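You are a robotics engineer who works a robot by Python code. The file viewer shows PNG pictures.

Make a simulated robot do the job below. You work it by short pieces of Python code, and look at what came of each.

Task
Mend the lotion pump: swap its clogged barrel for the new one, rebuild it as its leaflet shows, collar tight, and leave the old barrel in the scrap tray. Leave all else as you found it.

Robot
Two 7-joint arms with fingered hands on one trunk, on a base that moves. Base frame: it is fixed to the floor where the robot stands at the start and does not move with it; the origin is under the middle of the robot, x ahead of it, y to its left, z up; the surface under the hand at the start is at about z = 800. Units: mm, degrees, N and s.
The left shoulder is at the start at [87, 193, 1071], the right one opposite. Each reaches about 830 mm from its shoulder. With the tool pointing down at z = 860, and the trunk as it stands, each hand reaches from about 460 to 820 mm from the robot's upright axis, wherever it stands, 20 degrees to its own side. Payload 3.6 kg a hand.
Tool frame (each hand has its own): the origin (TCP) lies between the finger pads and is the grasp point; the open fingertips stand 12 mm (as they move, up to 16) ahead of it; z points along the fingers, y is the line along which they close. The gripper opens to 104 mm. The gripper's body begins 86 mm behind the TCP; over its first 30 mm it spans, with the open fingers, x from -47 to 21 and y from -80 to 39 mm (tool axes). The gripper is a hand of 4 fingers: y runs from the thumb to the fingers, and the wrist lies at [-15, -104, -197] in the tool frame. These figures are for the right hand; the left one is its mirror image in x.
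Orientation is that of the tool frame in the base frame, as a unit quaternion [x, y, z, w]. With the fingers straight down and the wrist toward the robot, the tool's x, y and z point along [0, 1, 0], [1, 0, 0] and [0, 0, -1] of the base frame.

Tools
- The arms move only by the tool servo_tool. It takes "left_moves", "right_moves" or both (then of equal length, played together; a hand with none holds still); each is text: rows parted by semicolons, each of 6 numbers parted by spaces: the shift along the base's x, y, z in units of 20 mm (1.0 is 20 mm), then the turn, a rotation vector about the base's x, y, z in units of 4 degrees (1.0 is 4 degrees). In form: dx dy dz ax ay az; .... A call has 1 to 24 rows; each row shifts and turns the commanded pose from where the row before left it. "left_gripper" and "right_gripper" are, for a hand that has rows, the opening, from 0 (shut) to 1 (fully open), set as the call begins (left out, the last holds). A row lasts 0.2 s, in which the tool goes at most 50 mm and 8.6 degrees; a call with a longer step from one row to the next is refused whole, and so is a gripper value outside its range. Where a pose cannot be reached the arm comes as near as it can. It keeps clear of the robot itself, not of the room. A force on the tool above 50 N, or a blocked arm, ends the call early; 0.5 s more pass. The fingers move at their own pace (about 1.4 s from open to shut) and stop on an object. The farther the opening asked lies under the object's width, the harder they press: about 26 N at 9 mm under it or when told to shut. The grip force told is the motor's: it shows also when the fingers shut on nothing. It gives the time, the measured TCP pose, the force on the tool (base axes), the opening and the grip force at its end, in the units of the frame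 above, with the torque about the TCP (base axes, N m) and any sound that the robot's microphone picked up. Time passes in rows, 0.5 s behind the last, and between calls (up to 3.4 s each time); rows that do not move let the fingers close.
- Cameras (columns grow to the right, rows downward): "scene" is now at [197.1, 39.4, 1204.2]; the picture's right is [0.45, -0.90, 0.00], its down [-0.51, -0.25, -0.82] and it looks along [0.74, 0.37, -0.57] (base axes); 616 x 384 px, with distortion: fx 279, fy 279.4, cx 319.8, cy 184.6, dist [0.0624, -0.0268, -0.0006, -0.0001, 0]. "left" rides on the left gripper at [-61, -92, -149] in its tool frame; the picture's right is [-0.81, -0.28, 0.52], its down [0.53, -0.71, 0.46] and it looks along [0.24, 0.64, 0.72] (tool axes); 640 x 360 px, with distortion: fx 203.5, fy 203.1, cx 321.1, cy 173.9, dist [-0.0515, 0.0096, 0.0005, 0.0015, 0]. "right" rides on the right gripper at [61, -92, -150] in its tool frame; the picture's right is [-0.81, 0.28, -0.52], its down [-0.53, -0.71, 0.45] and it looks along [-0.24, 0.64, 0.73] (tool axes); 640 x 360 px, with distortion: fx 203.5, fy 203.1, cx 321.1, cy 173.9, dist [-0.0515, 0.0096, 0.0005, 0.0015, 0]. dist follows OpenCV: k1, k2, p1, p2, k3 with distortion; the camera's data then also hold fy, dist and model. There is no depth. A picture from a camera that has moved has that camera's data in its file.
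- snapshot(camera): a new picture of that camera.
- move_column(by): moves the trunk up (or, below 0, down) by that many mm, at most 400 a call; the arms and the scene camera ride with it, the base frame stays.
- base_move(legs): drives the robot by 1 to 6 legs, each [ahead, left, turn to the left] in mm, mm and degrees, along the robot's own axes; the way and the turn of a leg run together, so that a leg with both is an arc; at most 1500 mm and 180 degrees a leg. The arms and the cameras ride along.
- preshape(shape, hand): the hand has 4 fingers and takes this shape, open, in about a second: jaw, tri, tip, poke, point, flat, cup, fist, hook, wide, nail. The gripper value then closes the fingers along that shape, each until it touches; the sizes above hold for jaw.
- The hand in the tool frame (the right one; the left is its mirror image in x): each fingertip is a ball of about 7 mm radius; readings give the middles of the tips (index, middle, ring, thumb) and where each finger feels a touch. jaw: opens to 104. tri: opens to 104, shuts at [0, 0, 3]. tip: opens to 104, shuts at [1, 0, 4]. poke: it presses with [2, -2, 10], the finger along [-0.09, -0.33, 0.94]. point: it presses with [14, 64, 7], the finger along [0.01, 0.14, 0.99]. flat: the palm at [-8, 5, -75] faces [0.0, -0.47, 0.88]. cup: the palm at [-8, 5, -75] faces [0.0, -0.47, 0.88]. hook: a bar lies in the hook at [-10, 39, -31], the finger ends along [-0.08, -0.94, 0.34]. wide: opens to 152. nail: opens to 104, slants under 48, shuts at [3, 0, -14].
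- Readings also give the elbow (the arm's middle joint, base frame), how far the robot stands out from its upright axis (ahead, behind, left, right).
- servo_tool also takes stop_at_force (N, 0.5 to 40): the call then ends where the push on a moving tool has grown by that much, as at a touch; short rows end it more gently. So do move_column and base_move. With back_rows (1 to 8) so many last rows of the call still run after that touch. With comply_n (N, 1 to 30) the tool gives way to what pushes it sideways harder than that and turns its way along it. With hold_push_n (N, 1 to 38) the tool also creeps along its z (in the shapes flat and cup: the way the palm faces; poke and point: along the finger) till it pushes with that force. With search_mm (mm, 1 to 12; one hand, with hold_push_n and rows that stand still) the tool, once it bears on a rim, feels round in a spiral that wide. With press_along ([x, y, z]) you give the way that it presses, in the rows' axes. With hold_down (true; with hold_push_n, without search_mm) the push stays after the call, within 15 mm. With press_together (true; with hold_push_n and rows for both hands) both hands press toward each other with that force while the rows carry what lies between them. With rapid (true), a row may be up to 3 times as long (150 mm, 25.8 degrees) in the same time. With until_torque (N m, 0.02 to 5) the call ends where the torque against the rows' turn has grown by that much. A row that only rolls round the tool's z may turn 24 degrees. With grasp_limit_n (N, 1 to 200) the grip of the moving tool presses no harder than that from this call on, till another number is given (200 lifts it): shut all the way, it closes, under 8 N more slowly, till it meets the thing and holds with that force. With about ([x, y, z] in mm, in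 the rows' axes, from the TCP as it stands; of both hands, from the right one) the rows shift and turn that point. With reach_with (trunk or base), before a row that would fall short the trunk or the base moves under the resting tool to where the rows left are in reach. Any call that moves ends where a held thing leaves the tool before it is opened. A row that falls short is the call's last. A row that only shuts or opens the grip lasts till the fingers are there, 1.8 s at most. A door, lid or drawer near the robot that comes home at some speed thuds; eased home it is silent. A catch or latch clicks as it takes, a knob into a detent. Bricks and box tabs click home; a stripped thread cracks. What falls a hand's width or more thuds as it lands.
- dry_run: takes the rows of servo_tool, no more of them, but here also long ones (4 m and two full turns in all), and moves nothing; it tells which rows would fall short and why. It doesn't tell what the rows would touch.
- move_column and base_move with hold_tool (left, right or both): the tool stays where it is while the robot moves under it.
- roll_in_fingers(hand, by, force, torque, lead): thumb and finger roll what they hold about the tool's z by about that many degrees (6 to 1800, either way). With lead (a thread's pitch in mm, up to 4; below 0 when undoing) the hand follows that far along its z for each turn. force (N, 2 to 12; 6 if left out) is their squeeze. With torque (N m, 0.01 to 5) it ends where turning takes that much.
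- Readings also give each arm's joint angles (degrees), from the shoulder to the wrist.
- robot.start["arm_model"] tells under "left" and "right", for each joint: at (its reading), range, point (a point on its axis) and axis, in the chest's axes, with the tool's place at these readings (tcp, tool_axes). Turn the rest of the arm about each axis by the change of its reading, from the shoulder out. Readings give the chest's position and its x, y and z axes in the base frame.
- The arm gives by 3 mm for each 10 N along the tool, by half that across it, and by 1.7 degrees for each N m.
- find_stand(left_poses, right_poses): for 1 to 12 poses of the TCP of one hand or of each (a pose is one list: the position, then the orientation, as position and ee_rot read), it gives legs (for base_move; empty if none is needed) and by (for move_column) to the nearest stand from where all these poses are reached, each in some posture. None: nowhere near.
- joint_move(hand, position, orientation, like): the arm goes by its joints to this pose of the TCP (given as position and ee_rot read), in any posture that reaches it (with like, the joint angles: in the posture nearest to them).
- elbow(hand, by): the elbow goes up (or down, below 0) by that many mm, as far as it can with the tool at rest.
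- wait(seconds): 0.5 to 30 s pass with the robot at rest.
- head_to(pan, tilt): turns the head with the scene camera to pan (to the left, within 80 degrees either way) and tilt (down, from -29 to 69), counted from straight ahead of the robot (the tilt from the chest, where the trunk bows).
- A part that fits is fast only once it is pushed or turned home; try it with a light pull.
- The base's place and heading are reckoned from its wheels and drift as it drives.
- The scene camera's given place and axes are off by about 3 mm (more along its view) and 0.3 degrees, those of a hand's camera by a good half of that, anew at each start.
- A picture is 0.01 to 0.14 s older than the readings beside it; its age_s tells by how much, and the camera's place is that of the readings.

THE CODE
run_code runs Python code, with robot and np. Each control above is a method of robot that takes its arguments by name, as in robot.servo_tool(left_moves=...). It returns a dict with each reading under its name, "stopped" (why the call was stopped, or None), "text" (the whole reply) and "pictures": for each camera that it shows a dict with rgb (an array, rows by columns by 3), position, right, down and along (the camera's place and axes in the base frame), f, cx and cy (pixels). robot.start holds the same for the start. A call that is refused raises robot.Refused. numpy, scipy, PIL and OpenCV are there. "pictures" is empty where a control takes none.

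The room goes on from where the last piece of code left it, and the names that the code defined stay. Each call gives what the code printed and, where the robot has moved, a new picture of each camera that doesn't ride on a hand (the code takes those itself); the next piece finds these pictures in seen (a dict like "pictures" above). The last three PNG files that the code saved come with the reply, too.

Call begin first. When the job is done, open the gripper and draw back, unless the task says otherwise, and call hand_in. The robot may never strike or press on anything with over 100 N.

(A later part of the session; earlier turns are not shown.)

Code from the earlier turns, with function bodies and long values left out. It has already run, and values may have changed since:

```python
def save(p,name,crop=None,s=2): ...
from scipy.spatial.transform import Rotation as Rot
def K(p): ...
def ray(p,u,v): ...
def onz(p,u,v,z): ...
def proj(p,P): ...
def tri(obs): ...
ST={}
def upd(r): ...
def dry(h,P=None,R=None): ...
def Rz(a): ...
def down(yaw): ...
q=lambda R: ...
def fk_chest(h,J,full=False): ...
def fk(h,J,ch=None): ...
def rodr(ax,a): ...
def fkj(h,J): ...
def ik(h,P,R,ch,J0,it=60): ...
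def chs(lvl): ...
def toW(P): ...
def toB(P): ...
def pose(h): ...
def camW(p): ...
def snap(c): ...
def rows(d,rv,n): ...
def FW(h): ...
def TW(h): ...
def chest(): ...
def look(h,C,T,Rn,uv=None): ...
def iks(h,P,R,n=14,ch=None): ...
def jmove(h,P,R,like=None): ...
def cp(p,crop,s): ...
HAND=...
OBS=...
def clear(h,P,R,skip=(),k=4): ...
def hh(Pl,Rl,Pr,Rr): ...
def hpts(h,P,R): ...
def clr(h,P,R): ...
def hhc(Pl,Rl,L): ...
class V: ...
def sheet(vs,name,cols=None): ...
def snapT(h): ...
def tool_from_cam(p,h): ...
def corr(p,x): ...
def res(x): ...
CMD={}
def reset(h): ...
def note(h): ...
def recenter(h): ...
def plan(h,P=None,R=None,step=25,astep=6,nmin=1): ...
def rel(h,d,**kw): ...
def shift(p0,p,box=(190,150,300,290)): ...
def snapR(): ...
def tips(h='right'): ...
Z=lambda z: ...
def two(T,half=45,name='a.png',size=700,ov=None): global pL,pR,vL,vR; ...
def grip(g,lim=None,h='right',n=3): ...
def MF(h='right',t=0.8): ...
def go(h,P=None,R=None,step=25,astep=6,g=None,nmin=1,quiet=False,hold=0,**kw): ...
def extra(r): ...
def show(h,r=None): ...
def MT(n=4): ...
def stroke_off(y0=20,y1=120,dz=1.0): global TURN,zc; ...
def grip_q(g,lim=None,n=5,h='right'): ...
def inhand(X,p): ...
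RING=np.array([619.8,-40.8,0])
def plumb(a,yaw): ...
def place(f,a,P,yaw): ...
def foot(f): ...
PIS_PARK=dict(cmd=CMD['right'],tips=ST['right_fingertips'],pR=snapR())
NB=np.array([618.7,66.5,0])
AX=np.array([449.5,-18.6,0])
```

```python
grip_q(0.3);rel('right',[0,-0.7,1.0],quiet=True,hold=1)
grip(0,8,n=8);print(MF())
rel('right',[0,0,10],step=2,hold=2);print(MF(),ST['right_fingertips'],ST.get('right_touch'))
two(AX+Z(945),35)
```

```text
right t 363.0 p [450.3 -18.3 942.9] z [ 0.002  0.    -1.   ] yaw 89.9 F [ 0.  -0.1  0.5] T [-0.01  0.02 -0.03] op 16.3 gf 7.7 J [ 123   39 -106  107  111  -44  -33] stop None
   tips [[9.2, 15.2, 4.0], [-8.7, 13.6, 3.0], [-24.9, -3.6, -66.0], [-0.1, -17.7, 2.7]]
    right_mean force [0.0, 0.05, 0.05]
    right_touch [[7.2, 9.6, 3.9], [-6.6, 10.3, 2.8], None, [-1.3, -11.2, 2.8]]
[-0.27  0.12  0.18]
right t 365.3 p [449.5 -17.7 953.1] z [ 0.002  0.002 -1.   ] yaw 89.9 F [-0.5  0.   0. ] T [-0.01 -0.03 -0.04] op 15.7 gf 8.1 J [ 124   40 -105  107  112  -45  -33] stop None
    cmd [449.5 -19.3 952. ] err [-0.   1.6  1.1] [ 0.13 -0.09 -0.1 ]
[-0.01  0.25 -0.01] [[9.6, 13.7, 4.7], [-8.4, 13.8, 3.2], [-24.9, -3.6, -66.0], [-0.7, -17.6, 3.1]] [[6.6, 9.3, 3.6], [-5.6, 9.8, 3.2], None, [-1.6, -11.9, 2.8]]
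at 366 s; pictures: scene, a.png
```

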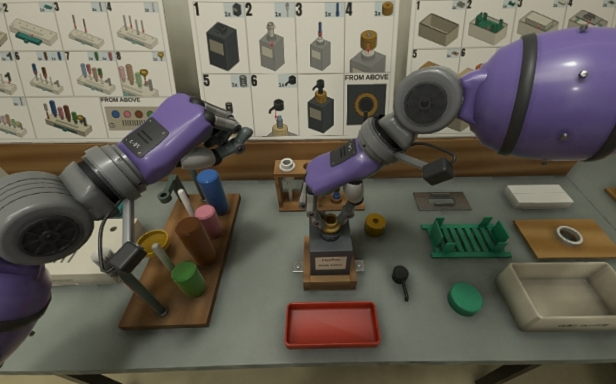

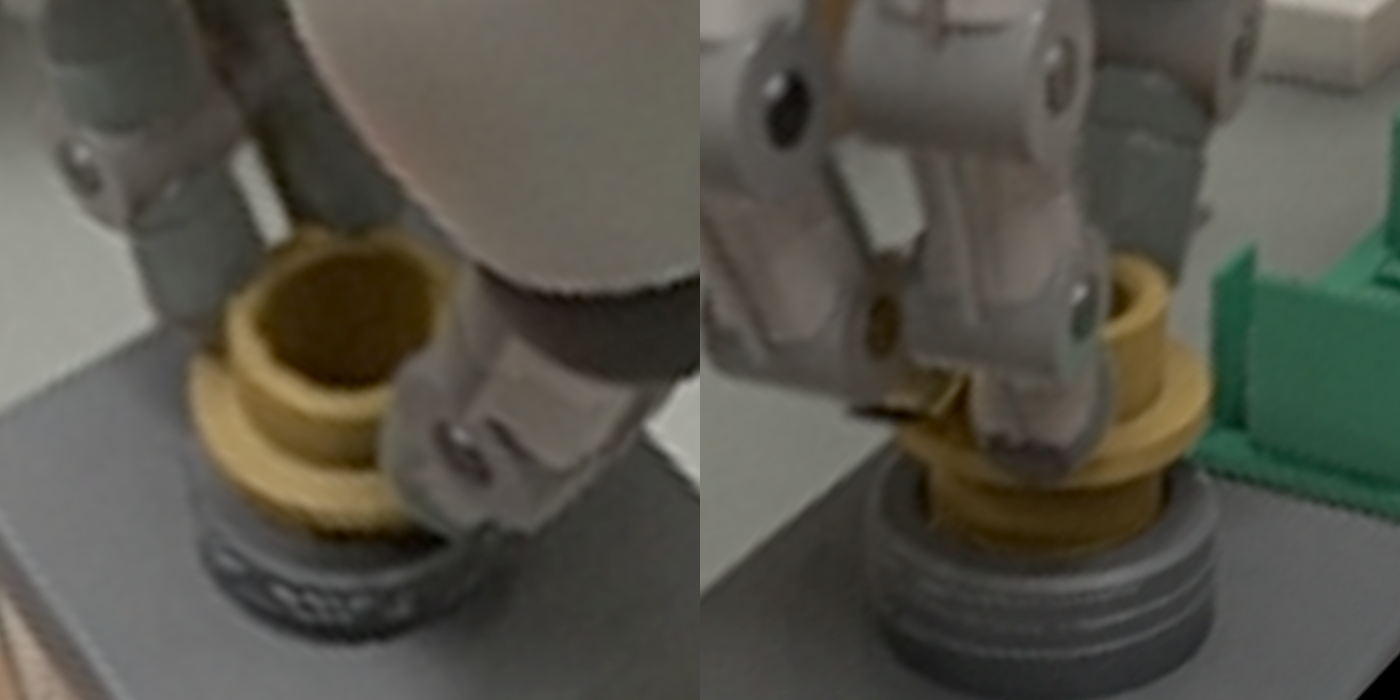

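```python
OB_IN=dict(pR=pR,pL=pL,cmd=CMD['right'])
rel('right',[0,0,40],step=4,hold=1);print(MF())
rel('right',[0,0,50],step=6,hold=1);print(MF(),ST['right_fingertips'],ST.get('right_touch'))
two(AX+Z(985),85)
```

```text
right t 368.4 p [449.  -19.7 992. ] z [ 0.002  0.002 -1.   ] yaw 89.9 F [-0.   0.1 -0.4] T [ 0.01 -0.01  0.03] op 15.8 gf 8.2 J [ 127   40 -101  108  114  -50  -32] stop None
    cmd [449.5 -19.3 992. ] err [-0.5 -0.4 -0. ] [ 0.13 -0.09 -0.1 ]
[0.13 0.2  0.16]
right t 371.5 p [ 451.7  -18.4 1043. ] z [ 0.002  0.002 -1.   ] yaw 89.9 F [-0.3  0.1 -0.8] T [0.01 0.01 0.04] op 15.5 gf 8.3 J [130  40 -98 106 118 -55 -31] stop None
    cmd [ 449.5  -19.3 1042. ] err [2.2 0.9 1. ] [ 0.13 -0.09 -0.1 ]
[-0.17 -0.08 -0.21] [[9.6, 13.7, 4.7], [-8.4, 13.8, 3.2], [-24.9, -3.6, -66.0], [0.4, -16.9, 2.5]] [[7.4, 9.6, 4.2], [-5.4, 10.5, 3.8], None, [-0.2, -11.9, 2.7]]
at 372 s; pictures: scene, a.png
```

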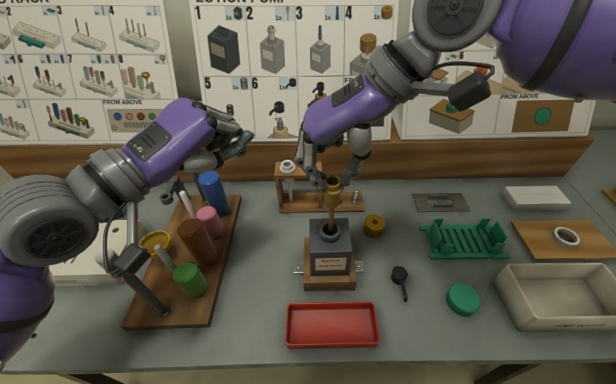

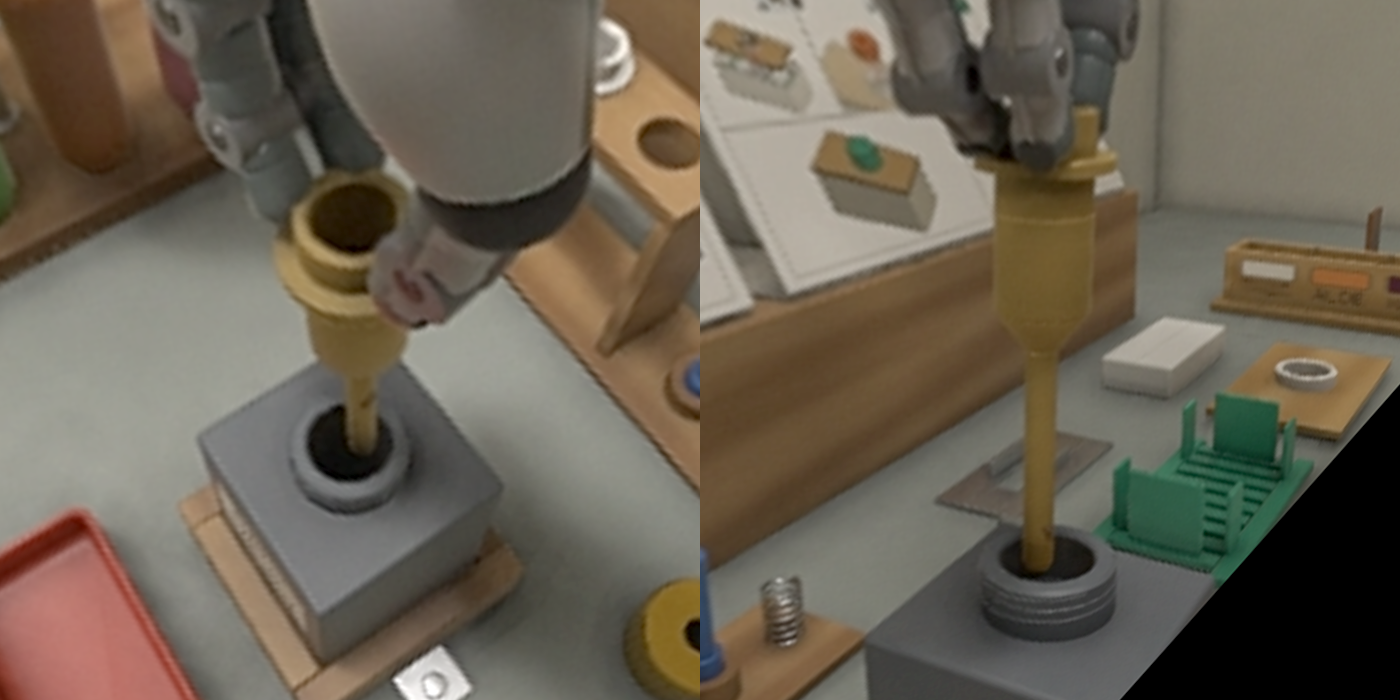

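```python
OB_OFF=dict(pR=pR,pL=pL,cmd=CMD['right'])
print('neck',tri([vR.obs(349,444),vL.obs(348,556)]),'tip',tri([vR.obs(363,448),vL.obs(339,567)]))
rel('right',[0,0,22],step=6,hold=1)
sc=snap('scene')
for uv in [(288,303.5),(376,303.5),(378,346),(286,346)]:print(onz(sc,*uv,820).round(1))
def tiltpose(az,th):
    z=np.array([np.cos(np.radians(az))*np.sin(np.radians(th)),np.sin(np.radians(az))*np.sin(np.radians(th)),-np.cos(np.radians(th))])
    y=np.array([np.sin(np.radians(az)),-np.cos(np.radians(az)),0]);x=np.cross(y,z)
    return Rot.from_matrix(np.array([x,y,z]).T)
HAND['mid']=([-9,20,3],9);HAND['idx']=([9,20,3],9);HAND['ring']=([-27,15,-55],18);HAND['idx2']=([6,42,-30],12)
OBS['tub']=([330,-700,800],[480,-330,885]);OBS['lid']=([350,-282,800],[416,-215,828]);OBS['head']=([368,-165,800],[440,-135,824]);OBS['green']=([465,-350,800],[550,-195,860])
for az in(90,80):
  for th in(55,65,72):
    R=tiltpose(az,th);tip=np.array([343+(10 if az==80 else 0),36,809.]);P=tip-R.apply([0,0,118])
    J,e,m=ik('right',P,R,chest(),[100,40,-70,115,60,-70,70]);print(az,th,P.round(),J.round(),round(e),round(m),clear('right',P,R,k=4))
```

```text
neck (array([449.447, -19.017, 928.041]), [0.8, 0.8]) tip (array([453.289, -20.676, 922.88 ]), [0.7, 0.7])
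right t 373.4 p [ 449.5  -18.6 1063.9] z [ 0.001  0.004 -1.   ] yaw 89.7 F [-0.2 -0.1 -0.3] T [ 0.   -0.01 -0.02] op 16.6 gf 8.6 J [132  40 -97 105 120 -57 -31] stop None
    cmd [ 449.5  -19.3 1064. ] err [-0.   0.7 -0.1] [ 0.24 -0.08 -0.33]
[370.2  53.6 820. ]
[369.7 -99.2 820. ]
[304.8 -92.3 820. ]
[305.4  51.6 820. ]
90 55 [343. -61. 877.] [ 20.  62. -39. 137.  16. -24.  93.] 0 7 [(13, 'idx2', 'bottle'), (24, 'idx', 'pump'), (25, 'idx2', 'pump'), (33, 'idx', 'bottle')]
90 65 [343. -71. 859.] [ 15.  61. -37. 127.  22.  -5.  89.] 0 17 [(14, 'kn2', 'head'), (17, 'ring', 'head'), (18, 'mid', 'tray'), (24, 'idx2', 'bottle')]
90 72 [343. -76. 845.] [ 18.  61. -43. 120.  26.   7.  87.] 0 24 [(-8, 'kn2', 'head'), (-2, 'ring', 'head'), (5, 'mid', 'tray'), (11, 'palm', 'head')]
80 55 [336. -59. 877.] [  7.  53. -30. 141.   2. -33.  98.] 0 3 [(26, 'idx2', 'bottle'), (30, 'idx', 'pump'), (33, 'idx2', 'pump'), (37, 'mid', 'tray')]
80 65 [334. -69. 859.] [ -2.  49. -23. 132.   8. -13.  94.] 0 12 [(14, 'kn2', 'head'), (18, 'mid', 'tray'), (27, 'ring', 'head'), (32, 'ring', 'tray')]
80 72 [334. -75. 845.] [ -2.  48. -24. 125.  11.  -0.  93.] 0 19 [(-8, 'kn2', 'head'), (5, 'mid', 'tray'), (14, 'kn', 'head'), (14, 'kn2', 'table')]
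at 373 s; pictures: scene
```

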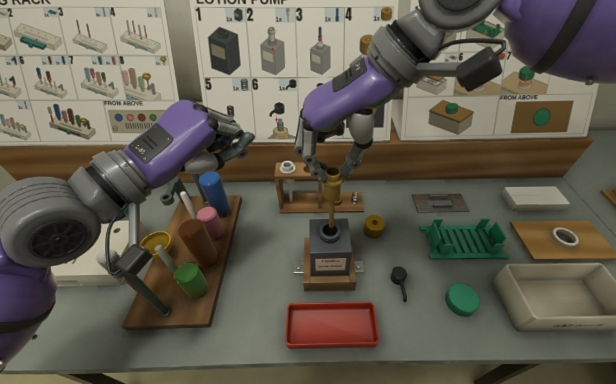

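```python
OBS['tray']=([304,-98,800],[372,55,821]);OBS['bottle']=([413,-55,800],[486,17,915]);OBS['cradle']=([401,-70,800],[498,30,840]);OBS['pump']=([430,-38,900],[470,0,930])
for th in(62,68):
  for ph in(-45,-30,-15,0,15,30):
    R=tiltpose(88,th)*Rz(ph);tip=np.array([339,35,809.]);P=tip-R.apply([0,0,118])
    J,e,m=ik('right',P,R,chest(),[100,40,-70,115,60,-70,70]);print(th,ph,P.round(),R.apply([0,1,0]).round(2),J.round(),round(e),round(m),clear('right',P,R,k=3))
```

```text
62 -45 [335. -69. 864.] [0.72 0.31 0.62] [ 27.  62. -50. 114.   9.  28.  66.] 0 30 [(3, 'th', 'tray'), (16, 'th', 'table'), (18, 'th2', 'tray')]
62 -30 [335. -69. 864.] [0.87 0.2  0.44] [ 17.  61. -40. 120.   7.  16.  78.] 0 24 [(17, 'th', 'tray'), (27, 'th', 'table'), (27, 'th2', 'tray')]
62 -15 [335. -69. 864.] [0.97 0.09 0.23] [ 12.  60. -35. 126.   9.   2.  87.] 0 18 [(30, 'mid', 'tray'), (30, 'th', 'tray'), (31, 'ring', 'head')]
62 0 [335. -69. 864.] [ 1.   -0.03  0.  ] [  9.  60. -31. 132.  16. -12.  91.] 0 12 [(24, 'kn2', 'head'), (25, 'mid', 'tray'), (29, 'ring', 'head')]
62 15 [335. -69. 864.] [ 0.96 -0.16 -0.23] [  9.  57. -28. 137.  23. -28.  96.] 0 7 [(13, 'kn2', 'head'), (21, 'mid', 'tray'), (30, 'ring', 'head')]
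62 30 [335. -69. 864.] [ 0.86 -0.26 -0.44] [ 10.  53. -25. 140.  30. -45. 103.] 0 4 [(6, 'kn2', 'head'), (17, 'mid', 'tray'), (22, 'kn', 'head')]
68 -45 [335. -74. 853.] [0.72 0.24 0.66] [ 25.  58. -49. 107.   8.  38.  67.] 0 37 [(-2, 'wr', 'table'), (2, 'th', 'tray'), (3, 'th', 'table')]
68 -30 [335. -74. 853.] [0.87 0.16 0.46] [ 17.  58. -41. 113.   9.  25.  77.] 0 31 [(12, 'th', 'tray'), (15, 'th', 'table'), (16, 'th2', 'tray')]
68 -15 [335. -74. 853.] [0.97 0.06 0.24] [ 12.  58. -36. 120.  11.  12.  86.] 0 24 [(14, 'ring', 'head'), (18, 'kn2', 'head'), (19, 'mid', 'tray')]
68 0 [335. -74. 853.] [ 1.   -0.03 -0.  ] [  9.  59. -33. 126.  19.  -1.  90.] 0 18 [(5, 'kn2', 'head'), (14, 'mid', 'tray'), (14, 'ring', 'head')]
68 15 [335. -74. 853.] [ 0.96 -0.13 -0.24] [  7.  57. -28. 131.  29. -16.  93.] 0 13 [(-6, 'kn2', 'head'), (9, 'mid', 'tray'), (14, 'kn', 'head')]
68 30 [335. -74. 853.] [ 0.86 -0.22 -0.46] [  7.  54. -24. 135.  36. -33.  99.] 0 9 [(-10, 'kn2', 'head'), (3, 'kn', 'head'), (6, 'mid', 'tray')]
at 373 s; pictures: none, as the robot has not moved
```

```python
RT=tiltpose(88,68)*Rz(-18);PT=np.array([339,35,809.])-RT.apply([0,0,118])
W1=np.array([350,-70,1064.]);W2=np.array([338,-70,965.]);W3=PT+Z(60)
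R1=tiltpose(88,0.01)*Rz(50);R2=tiltpose(88,35)*Rz(10)
def multi(h,L):
    s=[];P0,R0_=CMD[h]
    for P,R,n in L:
        s.append(rows(np.array(P)-P0,(R*R0_.inv()).as_rotvec(degrees=True),n));P0,R0_=np.array(P),R
    return ';'.join(s)
print(R1.apply([0,1,0]))
R1=down(60)
r=robot.dry_run(right_moves=multi('right',[(W1,R1,5),(W2,R2,7),(W3,RT,8),(PT,RT,3)]));print(r['text'])
```

```text
[ 0.616 -0.788 -0.   ]
right hand would fall short: row 7, 8, 9, 10, 11, 12, 13, 14, 15, 16, 17, 18, 19, 20, 21 (row 7: joint 4 at its end (1 is at the shoulder); short by 13.0 mm and 11.0 degrees; another posture of the arm reaches the last pose; with reach_with the robot looks for a place from which the rows are in reach)
right fingertips at the last pose, as now bent (base frame): [[473.0, 143.0, 865.0], [475.0, 135.0, 849.0], [437.0, 72.0, 856.0], [444.0, 145.0, 848.0]]
at 373 s; pictures: scene
```

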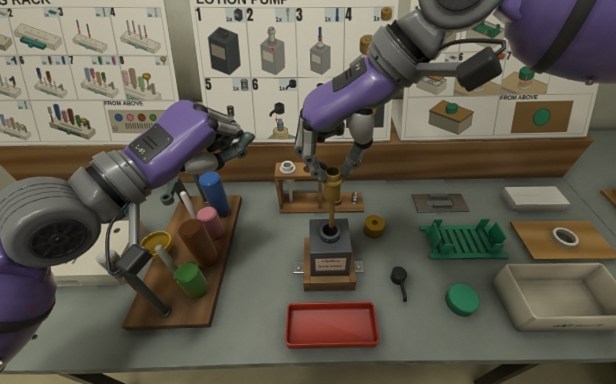

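```python
from scipy.spatial.transform import Slerp
HQ=np.array([v[0] for v in HAND.values()],float);HR=np.array([v[1] for v in HAND.values()],float)
def check(h,L,tipv=None,verbose=True):
    P0,R0_=CMD[h];J=ST[h+'_joint angles']
    for P,R,n in L:
        sl=Slerp([0,1],Rot.concatenate([R0_,R]))
        for t in np.linspace(0,1,4)[1:]:
            Pi=P0+(np.array(P)-P0)*t;Ri=sl(t);J,e,m=ik(h,Pi,Ri,chest(),J,25)
            print(Pi.round(),J.round(),round(e),round(m),clear(h,Pi,Ri,k=1),(Pi+Ri.apply(tipv)).round() if tipv is not None else '')
        P0,R0_=np.array(P),R
Rm=Rot.from_euler('x',45,degrees=True)*down(85)
L=[([365,-70,1064],down(90),4),([350,-70,975],down(90),4),([345,-70,925],Rm,6),(PT+Z(35),RT,8),(PT,RT,2)]
check('right',L,[0,0,118])
r=robot.dry_run(right_moves=multi('right',L));print(r['text'])
```

```text
[ 421.  -36. 1064.] [115.  44. -75. 113. 108. -69. -22.] 0 31 [(122, 'mid', 'pump')] [421. -36. 946.]
[ 393.  -53. 1064.] [110.  48. -68. 120. 106. -72. -19.] 0 24 [(125, 'mid', 'pump')] [393. -53. 946.]
[ 365.  -70. 1064.] [107.  53. -64. 126. 107. -73. -17.] 0 18 [(134, 'mid', 'pump')] [365. -70. 946.]
[ 360.  -70. 1034.] [102.  54. -65. 129. 103. -70. -17.] 0 15 [(110, 'mid', 'pump')] [360. -70. 916.]
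[ 355.  -70. 1005.] [ 98.  55. -66. 130.  98. -68. -18.] 0 14 [(89, 'mid', 'pump')] [355. -70. 887.]
[350. -70. 975.] [ 93.  55. -68. 131.  94. -65. -19.] 0 13 [(70, 'mid', 'bottle')] [350. -70. 857.]
[348. -70. 958.] [ 77.  63. -60. 130. 102. -51. -35.] 0 14 [(62, 'mid', 'bottle')] [347. -39. 844.]
[347. -70. 942.] [ 53.  64. -44. 126. 116. -45. -58.] 0 18 [(57, 'mid', 'bottle')] [346. -11. 839.]
[345. -70. 925.] [ 27.  47. -17. 118. 120. -58. -72.] 0 26 [(52, 'mid', 'bottle')] [345.  13. 842.]
[342. -71. 913.] [ 14.  35.  -5. 119. 113. -58. -54.] 0 25 [(26, 'wr', 'tub')] [337.  22. 841.]
[338. -73. 900.] [  4.  27.   1. 121. 106. -53. -35.] 0 23 [(29, 'wr', 'tub')] [335.  30. 843.]
[335. -74. 888.] [ -4.  24.   2. 125.  96. -43. -14.] 0 19 [(46, 'idx2', 'bottle')] [339.  35. 844.]
[335. -74. 877.] [ -3.  21.   3. 123.  97. -45. -16.] 0 21 [(36, 'th', 'tray')] [339.  35. 832.]
[335. -74. 865.] [ -3.  19.   3. 121.  97. -46. -19.] 0 23 [(26, 'ring', 'head')] [339.  35. 821.]
[335. -74. 853.] [ -3.  18.   3. 118.  98. -47. -22.] 0 26 [(15, 'ring', 'head')] [339.  35. 809.]
every row is in reach
right fingertips at the last pose, as now bent (base frame): [[473.0, 143.0, 865.0], [475.0, 135.0, 849.0], [437.0, 71.0, 856.0], [444.0, 145.0, 848.0]]
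at 373 s; pictures: scene
```

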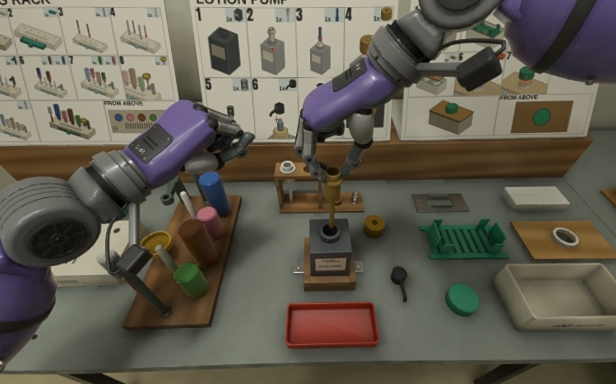

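```python
for z in(860,880):print([onz(sc,*uv,z).round() for uv in[(497,265),(533,301)]],onz(sc,522,326,800).round())
go('right',L[0][0],L[0][1],step=12,quiet=True)
go('right',L[1][0],L[1][1],step=12);print(ST['right_elbow'])
go('right',[345,-68,930],Rm,step=8,astep=3);print(toW(ST['right_elbow']),ST.get('right_touch'))
p=snapR();save(p,'a.png')
```

```text
[array([ 421., -312.,  860.]), array([ 359., -339.,  860.])] [ 342. -343.  800.]
[array([ 410., -298.,  880.]), array([ 351., -324.,  880.])] [ 342. -343.  800.]
right t 377.8 p [351.  -71.3 975.4] z [ 0.002  0.002 -1.   ] yaw 89.8 F [ 0.8  0.9 -0.3] T [-0.02  0.03 -0.01] op 16.6 gf 8.1 J [ 126   57 -105  131  104  -46  -23] stop None
    cmd [350. -70. 975.] err [ 1.  -1.3  0.4] [ 0.13 -0.09 -0.21]
[262.9, -179.3, 1213.8]
right t 381.5 p [344.8 -69.2 931.6] z [ 0.002  0.706 -0.709] yaw 82.0 F [-0.7  1.1  0.2] T [ 0.01 -0.02  0.01] op 16.5 gf 8.0 J [  72   70  -78  119  164  -35 -107] stop None
    cmd [345. -68. 930.] err [-0.2 -1.2  1.6] [-0.12  0.38 -0.56]
[ 163.17  -478.124 1102.8  ] [[6.9, 10.9, 3.9], [-5.8, 10.1, 4.1], None, [-1.0, -11.7, 3.1]]
at 382 s; pictures: scene, a.png
```

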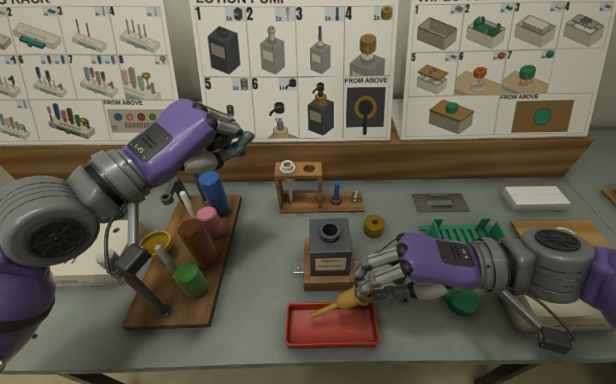

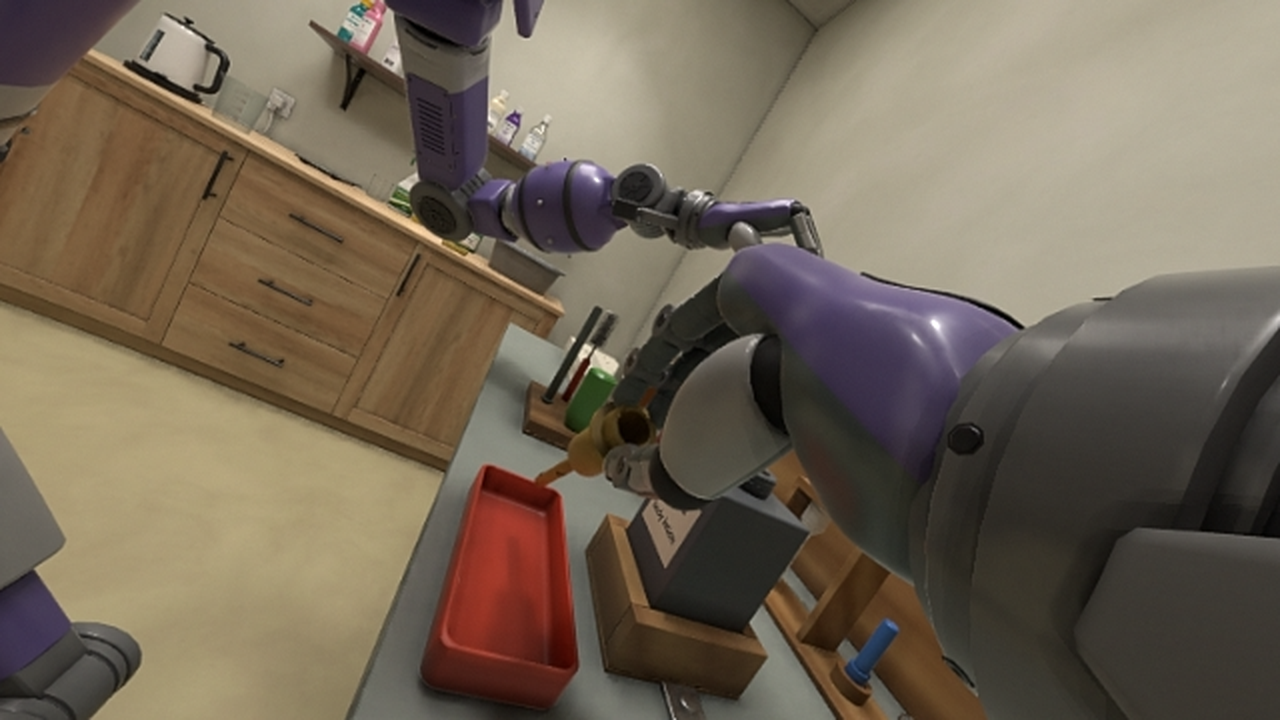

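```python
OBS['tub']=([340,-700,800],[450,-300,880])
r=upd(robot.elbow(hand='right',by=-150));show('right');print(toW(ST['right_elbow']));extra(r)
L=[([340,-70,925],Slerp([0,1],Rot.concatenate([Rm,RT]))(0.5),5),(PT+Z(45),RT,5),(PT,RT,3)]
check('right',L,[0,0,118])
r=robot.dry_run(right_moves=multi('right',L));print(r['text'])
```

```text
right t 383.4 p [344.6 -69.1 931.6] z [ 0.006  0.708 -0.707] yaw 82.5 F [-0.2  0.5  0.1] T [ 0.02 -0.    0.01] op 16.3 gf 8.4 J [ 24  40 -10 120 114 -64 -66] stop None
[  84.526 -392.904  946.4  ]
[343. -69. 928.] [ 19.  34.  -4. 120. 111. -65. -57.] 0 24 [(47, 'wr', 'tub')] [340.  20. 851.]
[342. -69. 927.] [ 14.  30.   0. 121. 108. -63. -48.] 0 23 [(37, 'wr', 'tub')] [336.  24. 855.]
[340. -70. 925.] [ 10.  26.   3. 123. 105. -60. -38.] 0 21 [(37, 'wr', 'tub')] [335.  29. 860.]
[338. -71. 916.] [  5.  23.   5. 124. 102. -57. -30.] 0 20 [(39, 'wr', 'tub')] [335.  31. 859.]
[337. -73. 907.] [  1.  22.   5. 126.  98. -52. -21.] 0 18 [(47, 'mid', 'bottle')] [336.  34. 856.]
[335. -74. 898.] [ -3.  21.   5. 127.  93. -46. -10.] 0 17 [(47, 'idx2', 'bottle')] [339.  35. 854.]
[335. -74. 883.] [ -3.  20.   4. 125.  95. -46. -14.] 0 19 [(42, 'th', 'tray')] [339.  35. 839.]
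[335. -74. 868.] [ -3.  19.   4. 122.  97. -47. -18.] 0 22 [(29, 'ring', 'head')] [339.  35. 824.]
[335. -74. 853.] [ -3.  18.   4. 119.  98. -48. -21.] 0 25 [(15, 'ring', 'head')] [339.  35. 809.]
every row is in reach
right fingertips at the last pose, as now bent (base frame): [[470.0, 142.0, 865.0], [472.0, 133.0, 849.0], [436.0, 70.0, 856.0], [443.0, 144.0, 848.0]]
at 383 s; pictures: scene
```

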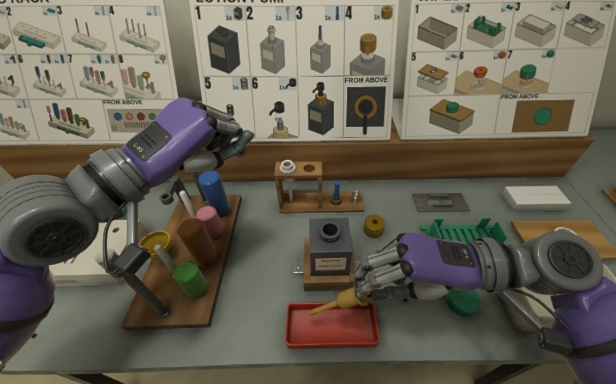

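```python
go('right',L[0][0],L[0][1],step=8,astep=3,quiet=True)
go('right',L[1][0],L[1][1],step=8,astep=3)
go('right',PT+Z(18),step=5,stop_at_force=4,hold=1)
p=snapR();sc=snap('scene');v1=V(p,[338,-20,830],90,700);v2=V(sc,[338,-40,830],130,700);sheet([v1,v2],'a.png')
```

```text
right t 389.1 p [335.5 -73.9 901. ] z [ 0.027  0.927 -0.374] yaw 5.0 F [-0.  -0.5  0.5] T [-0.04  0.01 -0.03] op 14.8 gf 8.4 J [ -2  44  -9 128 110 -22 -17] stop None
    cmd [335.2 -74.3 898.2] err [0.3 0.4 2.8] [0.04 0.49 0.11]
right t 390.7 p [334.5 -74.8 872.7] z [ 0.027  0.927 -0.374] yaw 5.0 F [ 0.9  0.1 -0.8] T [0.03 0.02 0.04] op 14.8 gf 7.8 J [ -2  38  -9 123 112 -27 -24] stop None
    cmd [335.2 -74.3 871.2] err [-0.7 -0.5  1.5] [0.04 0.49 0.11]
at 391 s; pictures: scene, a.png
```

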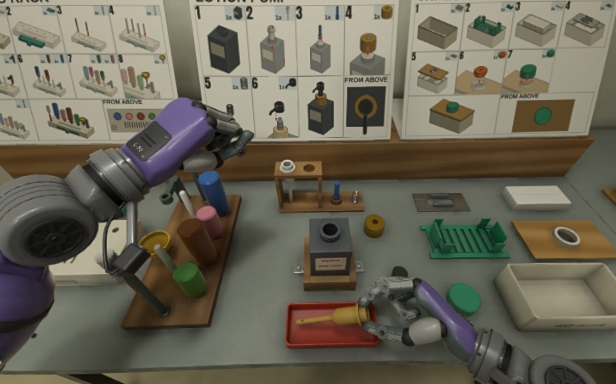

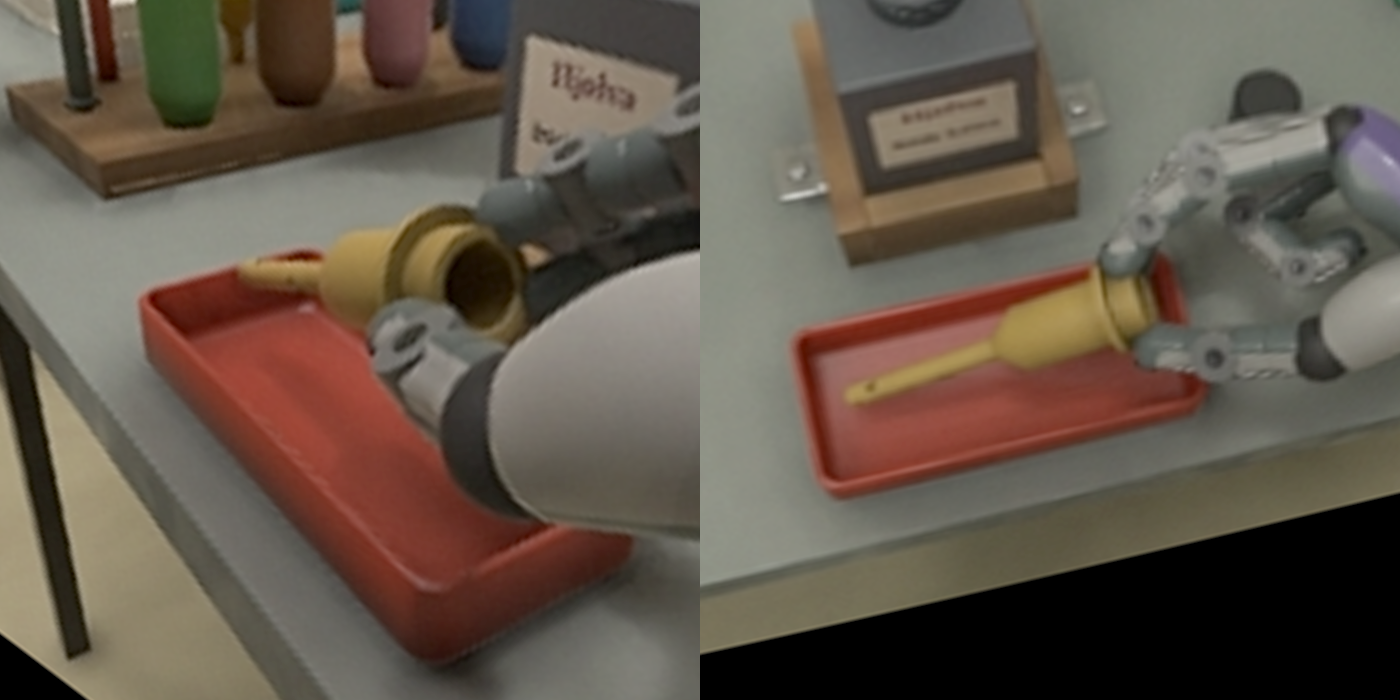

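```python
print('tip',tri([v1.obs(245,268),v2.obs(150,396)]))
go('right',PT+[1,4,-3],step=3,stop_at_force=2.5,hold=1);print(MF())
p=snapR();sc=snap('scene');v1=V(p,[338,-20,830],90,700);v2=V(sc,[338,-40,830],130,700);sheet([v1,v2],'a.png')
```

```text
tip (array([336.543,  35.595, 831.064]), [0.5, 0.5])
right t 392.7 p [337.1 -69.7 852.8] z [ 0.027  0.927 -0.374] yaw 5.0 F [-0.2  0.3 -0.2] T [-0.02 -0.01 -0.01] op 14.8 gf 8.2 J [ -1  35 -10 119 112 -29 -28] stop None
    cmd [336.2 -70.3 850.2] err [1.  0.7 2.6] [0.04 0.49 0.11]
[-0.08 -0.01 -0.17]
at 394 s; pictures: scene, a.png
```

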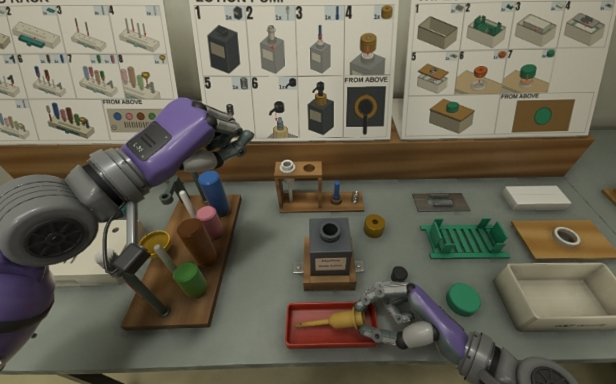

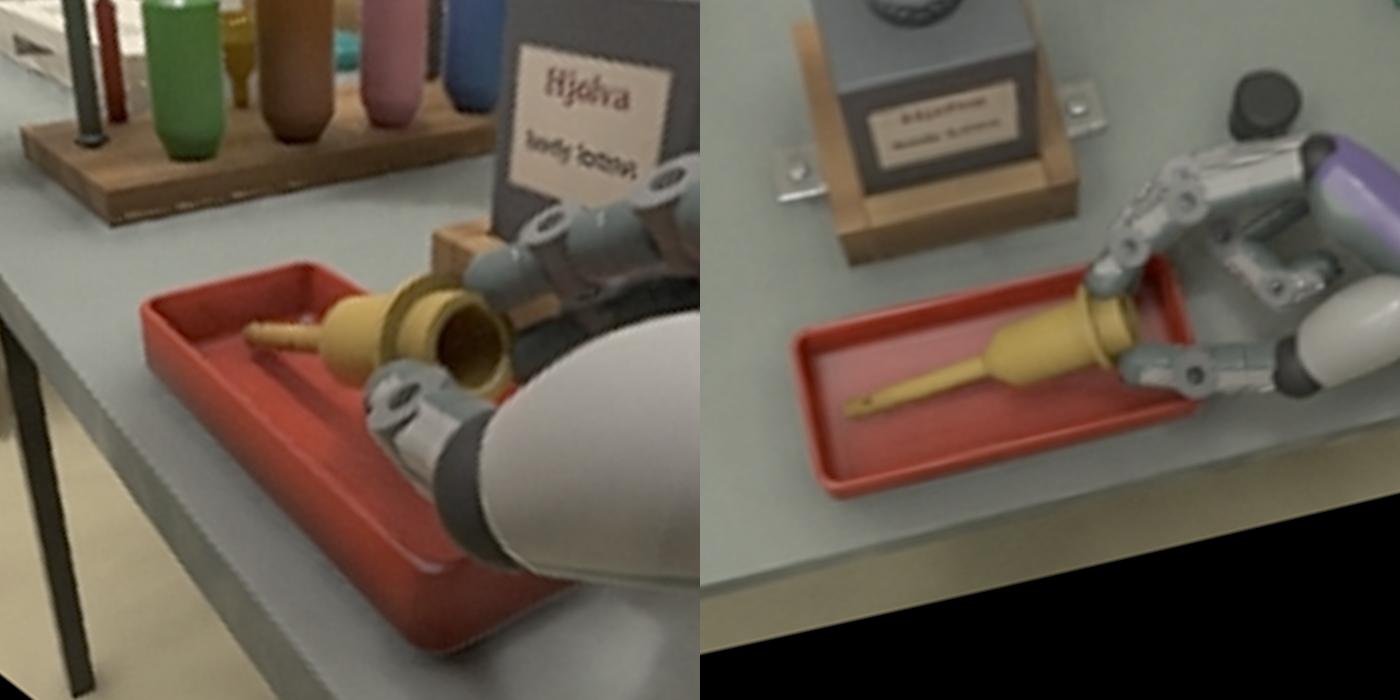

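```python
rel('right',[0,0,-7],step=1.5,stop_at_force=2.5,hold=1)
r=grip(0.36,n=7);extra(r)
p=snapR();sc=snap('scene');v1=V(p,[338,-20,830],90,700);v2=V(sc,[338,-40,830],130,700);sheet([v1,v2],'a.png')
```

```text
right t 394.9 p [339.1 -71.8 846.1] z [ 0.027  0.927 -0.374] yaw 5.0 F [-0.7 -0.1 -0.6] T [ 0.01  0.03 -0.02] op 14.7 gf 8.1 J [ -1  34  -9 118 113 -30 -29] stop None
    cmd [336.2 -70.3 843.2] err [ 3.  -1.5  2.9] [0.04 0.49 0.11]
right t 397.7 p [339.1 -71.8 846.2] z [ 0.029  0.927 -0.375] yaw 5.0 F [0.4 0.7 0.3] T [ 0.01  0.03 -0.05] op 35.4 gf 0.2 J [ -1  34  -9 118 113 -30 -29] stop None
   tips [[8.2, 25.9, 4.2], [-9.4, 26.0, 3.5], [-25.1, -7.5, -55.5], [0.5, -27.8, 3.2]]
    right_mean force [0.1, 0.2, -0.06]
at 398 s; pictures: scene, a.png
```

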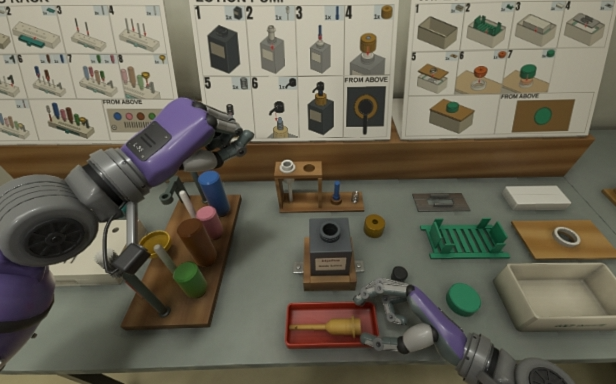

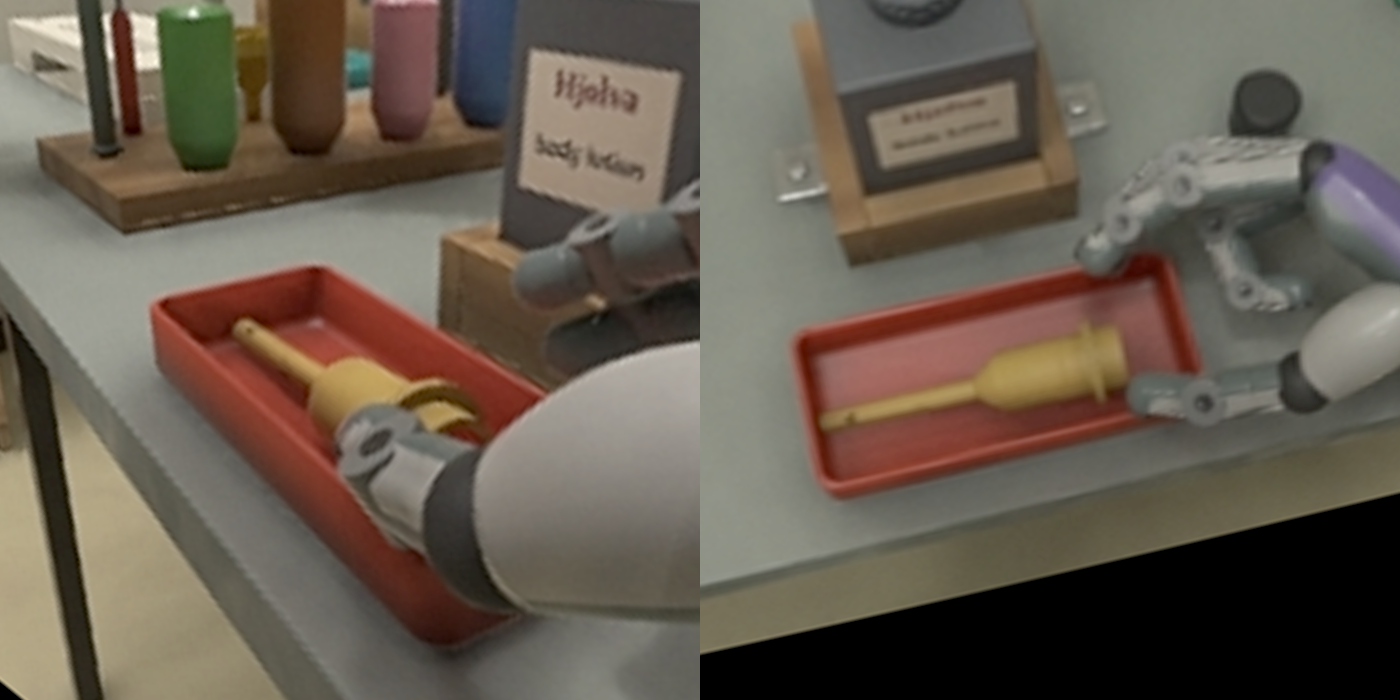

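```python
go('right',PT+Z(50),step=10,quiet=True)
go('right',L[0][0]+Z(10),L[0][1],step=10,astep=5,quiet=True)
go('right',[350,-68,945],Rm,step=10,astep=5)
L=[([380,-70,1000],down(85),8),([540,-40,1010],down(70),7),(NB+Z(965),down(60),5),(NB+Z(929),down(60),2)]
check('right',L)
print([round(hhc(*pose('left'),[(P,R)])) for P,R,n in L],hhc(*pose('left'),[(NB+Z(1060),down(60))]))
r=robot.dry_run(right_moves=multi('right',L));print(r['text'])
```

```text
right t 403.5 p [350.4 -68.7 947.9] z [ 0.003  0.708 -0.706] yaw 82.2 F [0.1 1.1 0. ] T [-0.04  0.05  0.  ] op 35.4 gf 0.1 J [ 27  41 -10 120 114 -64 -63] stop None
    cmd [350. -68. 945.] err [ 0.4 -0.7  2.9] [ 0.11  0.26 -0.49]
[360. -69. 963.] [ 40.  48. -18. 126. 103. -64. -45.] 0 18 [(61, 'mid', 'bottle')] 
[370. -69. 982.] [ 62.  52. -34. 128.  95. -69. -28.] 0 16 [(65, 'mid', 'pump')] 
[ 380.  -70. 1000.] [ 87.  50. -53. 127.  92. -75. -15.] 0 17 [(70, 'mid', 'pump')] 
[ 433.  -60. 1003.] [ 94.  46. -60. 117.  92. -72. -15.] 0 27 [(61, 'idx', 'pump')] 
[ 487.  -50. 1007.] [ 99.  41. -64. 105.  90. -71. -16.] 0 39 [(66, 'idx', 'pump')] 
[ 540.  -40. 1010.] [102.  35. -66.  93.  89. -71. -17.] 0 44 [(83, 'mid', 'stand')] 
[566.  -4. 995.] [102.  28. -68.  85.  84. -68. -14.] 0 47 [(57, 'mid', 'stand')] 
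[592.  31. 980.] [102.  20. -69.  76.  80. -66. -13.] 0 43 [(40, 'idx', 'stand')] 
[619.  66. 965.] [102.  11. -69.  64.  77. -64. -13.] 0 34 [(25, 'idx', 'stand')] 
[619.  66. 953.] [101.  11. -69.  64.  76. -63. -13.] 0 34 [(13, 'idx', 'stand')] 
[619.  66. 941.] [100.  11. -69.  64.  75. -62. -14.] 0 34 [(1, 'mid', 'stand')] 
[619.  66. 929.] [ 98.  11. -68.  63.  75. -61. -14.] 0 34 [(-9, 'mid', 'stand')] 
[123, 75, 43, 37] 74.80190231580796
every row is in reach
right fingertips at the last pose, as now bent (base frame): [[787.0, 202.0, 927.0], [798.0, 189.0, 927.0], [783.0, 156.0, 986.0], [752.0, 162.0, 928.0]]
at 404 s; pictures: scene
```

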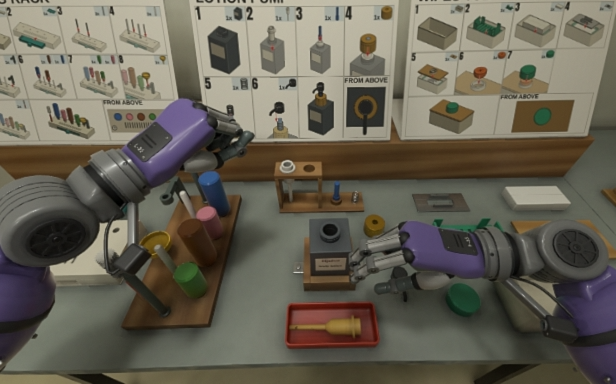

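```python
for P,R,n in L[:3]: go('right',P,R,step=20,astep=5,quiet=True,g=0.32)
show('right');print(recenter('right'))
go('right',NB+Z(936),down(60),step=5,stop_at_force=3,hold=1)
two(NB+Z(925),35,ov=lambda v:v.dot(tips()[1]).circ(NB+Z(927),11.5).circ(NB+Z(917),16.5))
```

```text
right t 409.9 p [620.6  65.6 965.7] z [-0.004 -0.002 -1.   ] yaw 59.5 F [-0.1  0.8 -0.4] T [-0.03  0.01  0.  ] op 30.9 gf 0.1 J [ 93   5 -49  64  61 -75 -17] stop None
(array([0.536, 0.398, 0.914]), array([ 0.021,  0.05 , -0.195]))
right t 411.5 p [619.4  66.3 936.7] z [-0.    -0.002 -1.   ] yaw 59.5 F [ 1.  -0.3  0.9] T [-0.   -0.02 -0.01] op 30.9 gf 0.1 J [ 90   6 -50  63  60 -72 -18] stop None
    cmd [618.7  66.5 936. ] err [ 0.7 -0.2  0.7] [-0.11  0.01 -0.54]
at 412 s; pictures: scene, a.png
```

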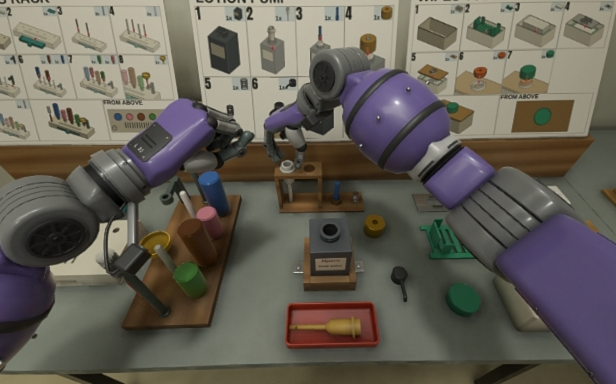

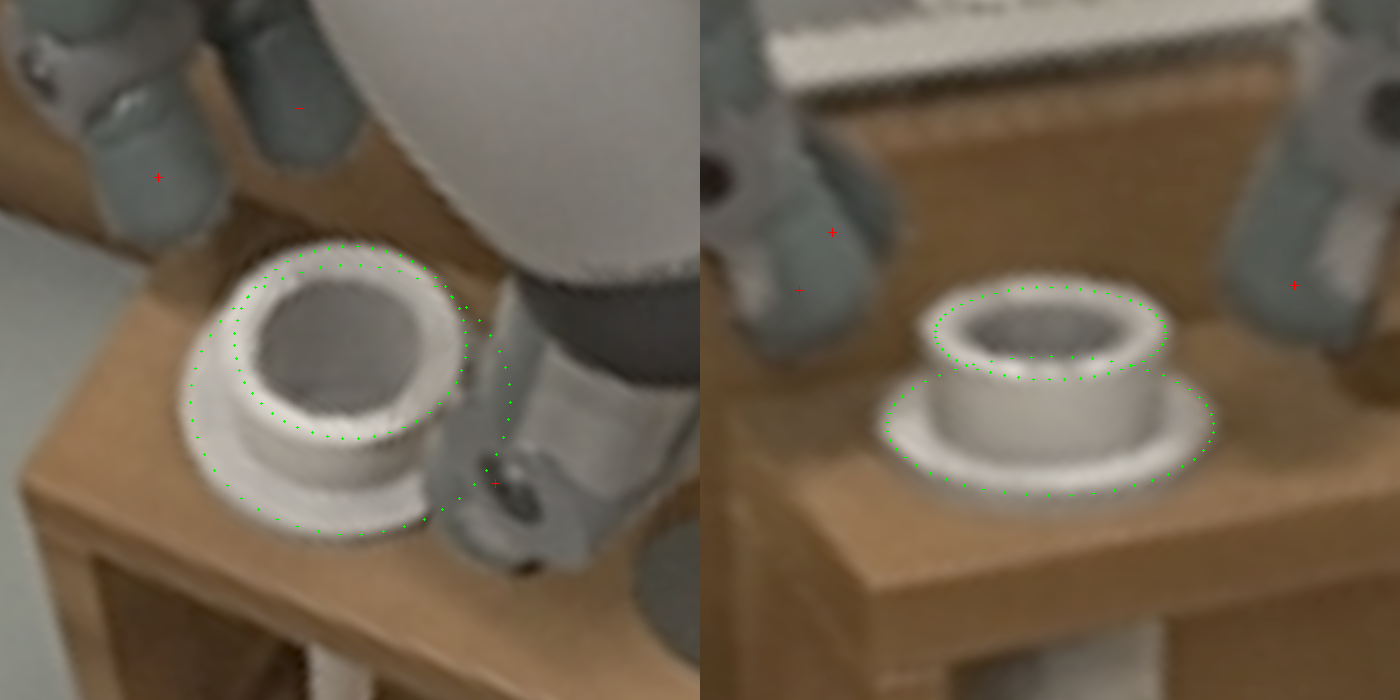

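```python
NB=np.array([618.0,66.9,0])
go('right',NB+Z(928),step=2,stop_at_force=3,hold=1)
grip(0,8,n=8);print(MF())
two(NB+Z(925),35,ov=lambda v:v.dot(tips()[1]))
```

```text
right t 412.9 p [617.4  65.5 928.4] z [-0.002 -0.002 -1.   ] yaw 59.5 F [-0.5  0.2 -0.4] T [ 0.02 -0.02 -0.04] op 30.9 gf 0.1 J [ 89   6 -50  64  59 -71 -18] stop None
    cmd [618.   66.9 928. ] err [-0.6 -1.4  0.4] [-0.1   0.13 -0.54]
right t 415.3 p [617.5  65.5 928.5] z [-0.002 -0.002 -1.   ] yaw 59.5 F [-0.5  0.5 -0.5] T [-0.01 -0.    0.02] op 17.5 gf 7.3 J [ 90   6 -50  64  59 -71 -18] stop None
   tips [[9.5, 14.8, 4.1], [-9.0, 14.8, 4.0], [-24.6, -4.2, -66.0], [-0.4, -16.7, 3.0]]
    right_mean force [0.17, 0.46, 0.09]
    right_touch [[6.7, 9.5, 3.5], [-5.0, 11.2, 3.5], None, [-1.7, -11.2, 2.7]]
[-0.09  0.79  0.15]
at 416 s; pictures: scene, a.png
```

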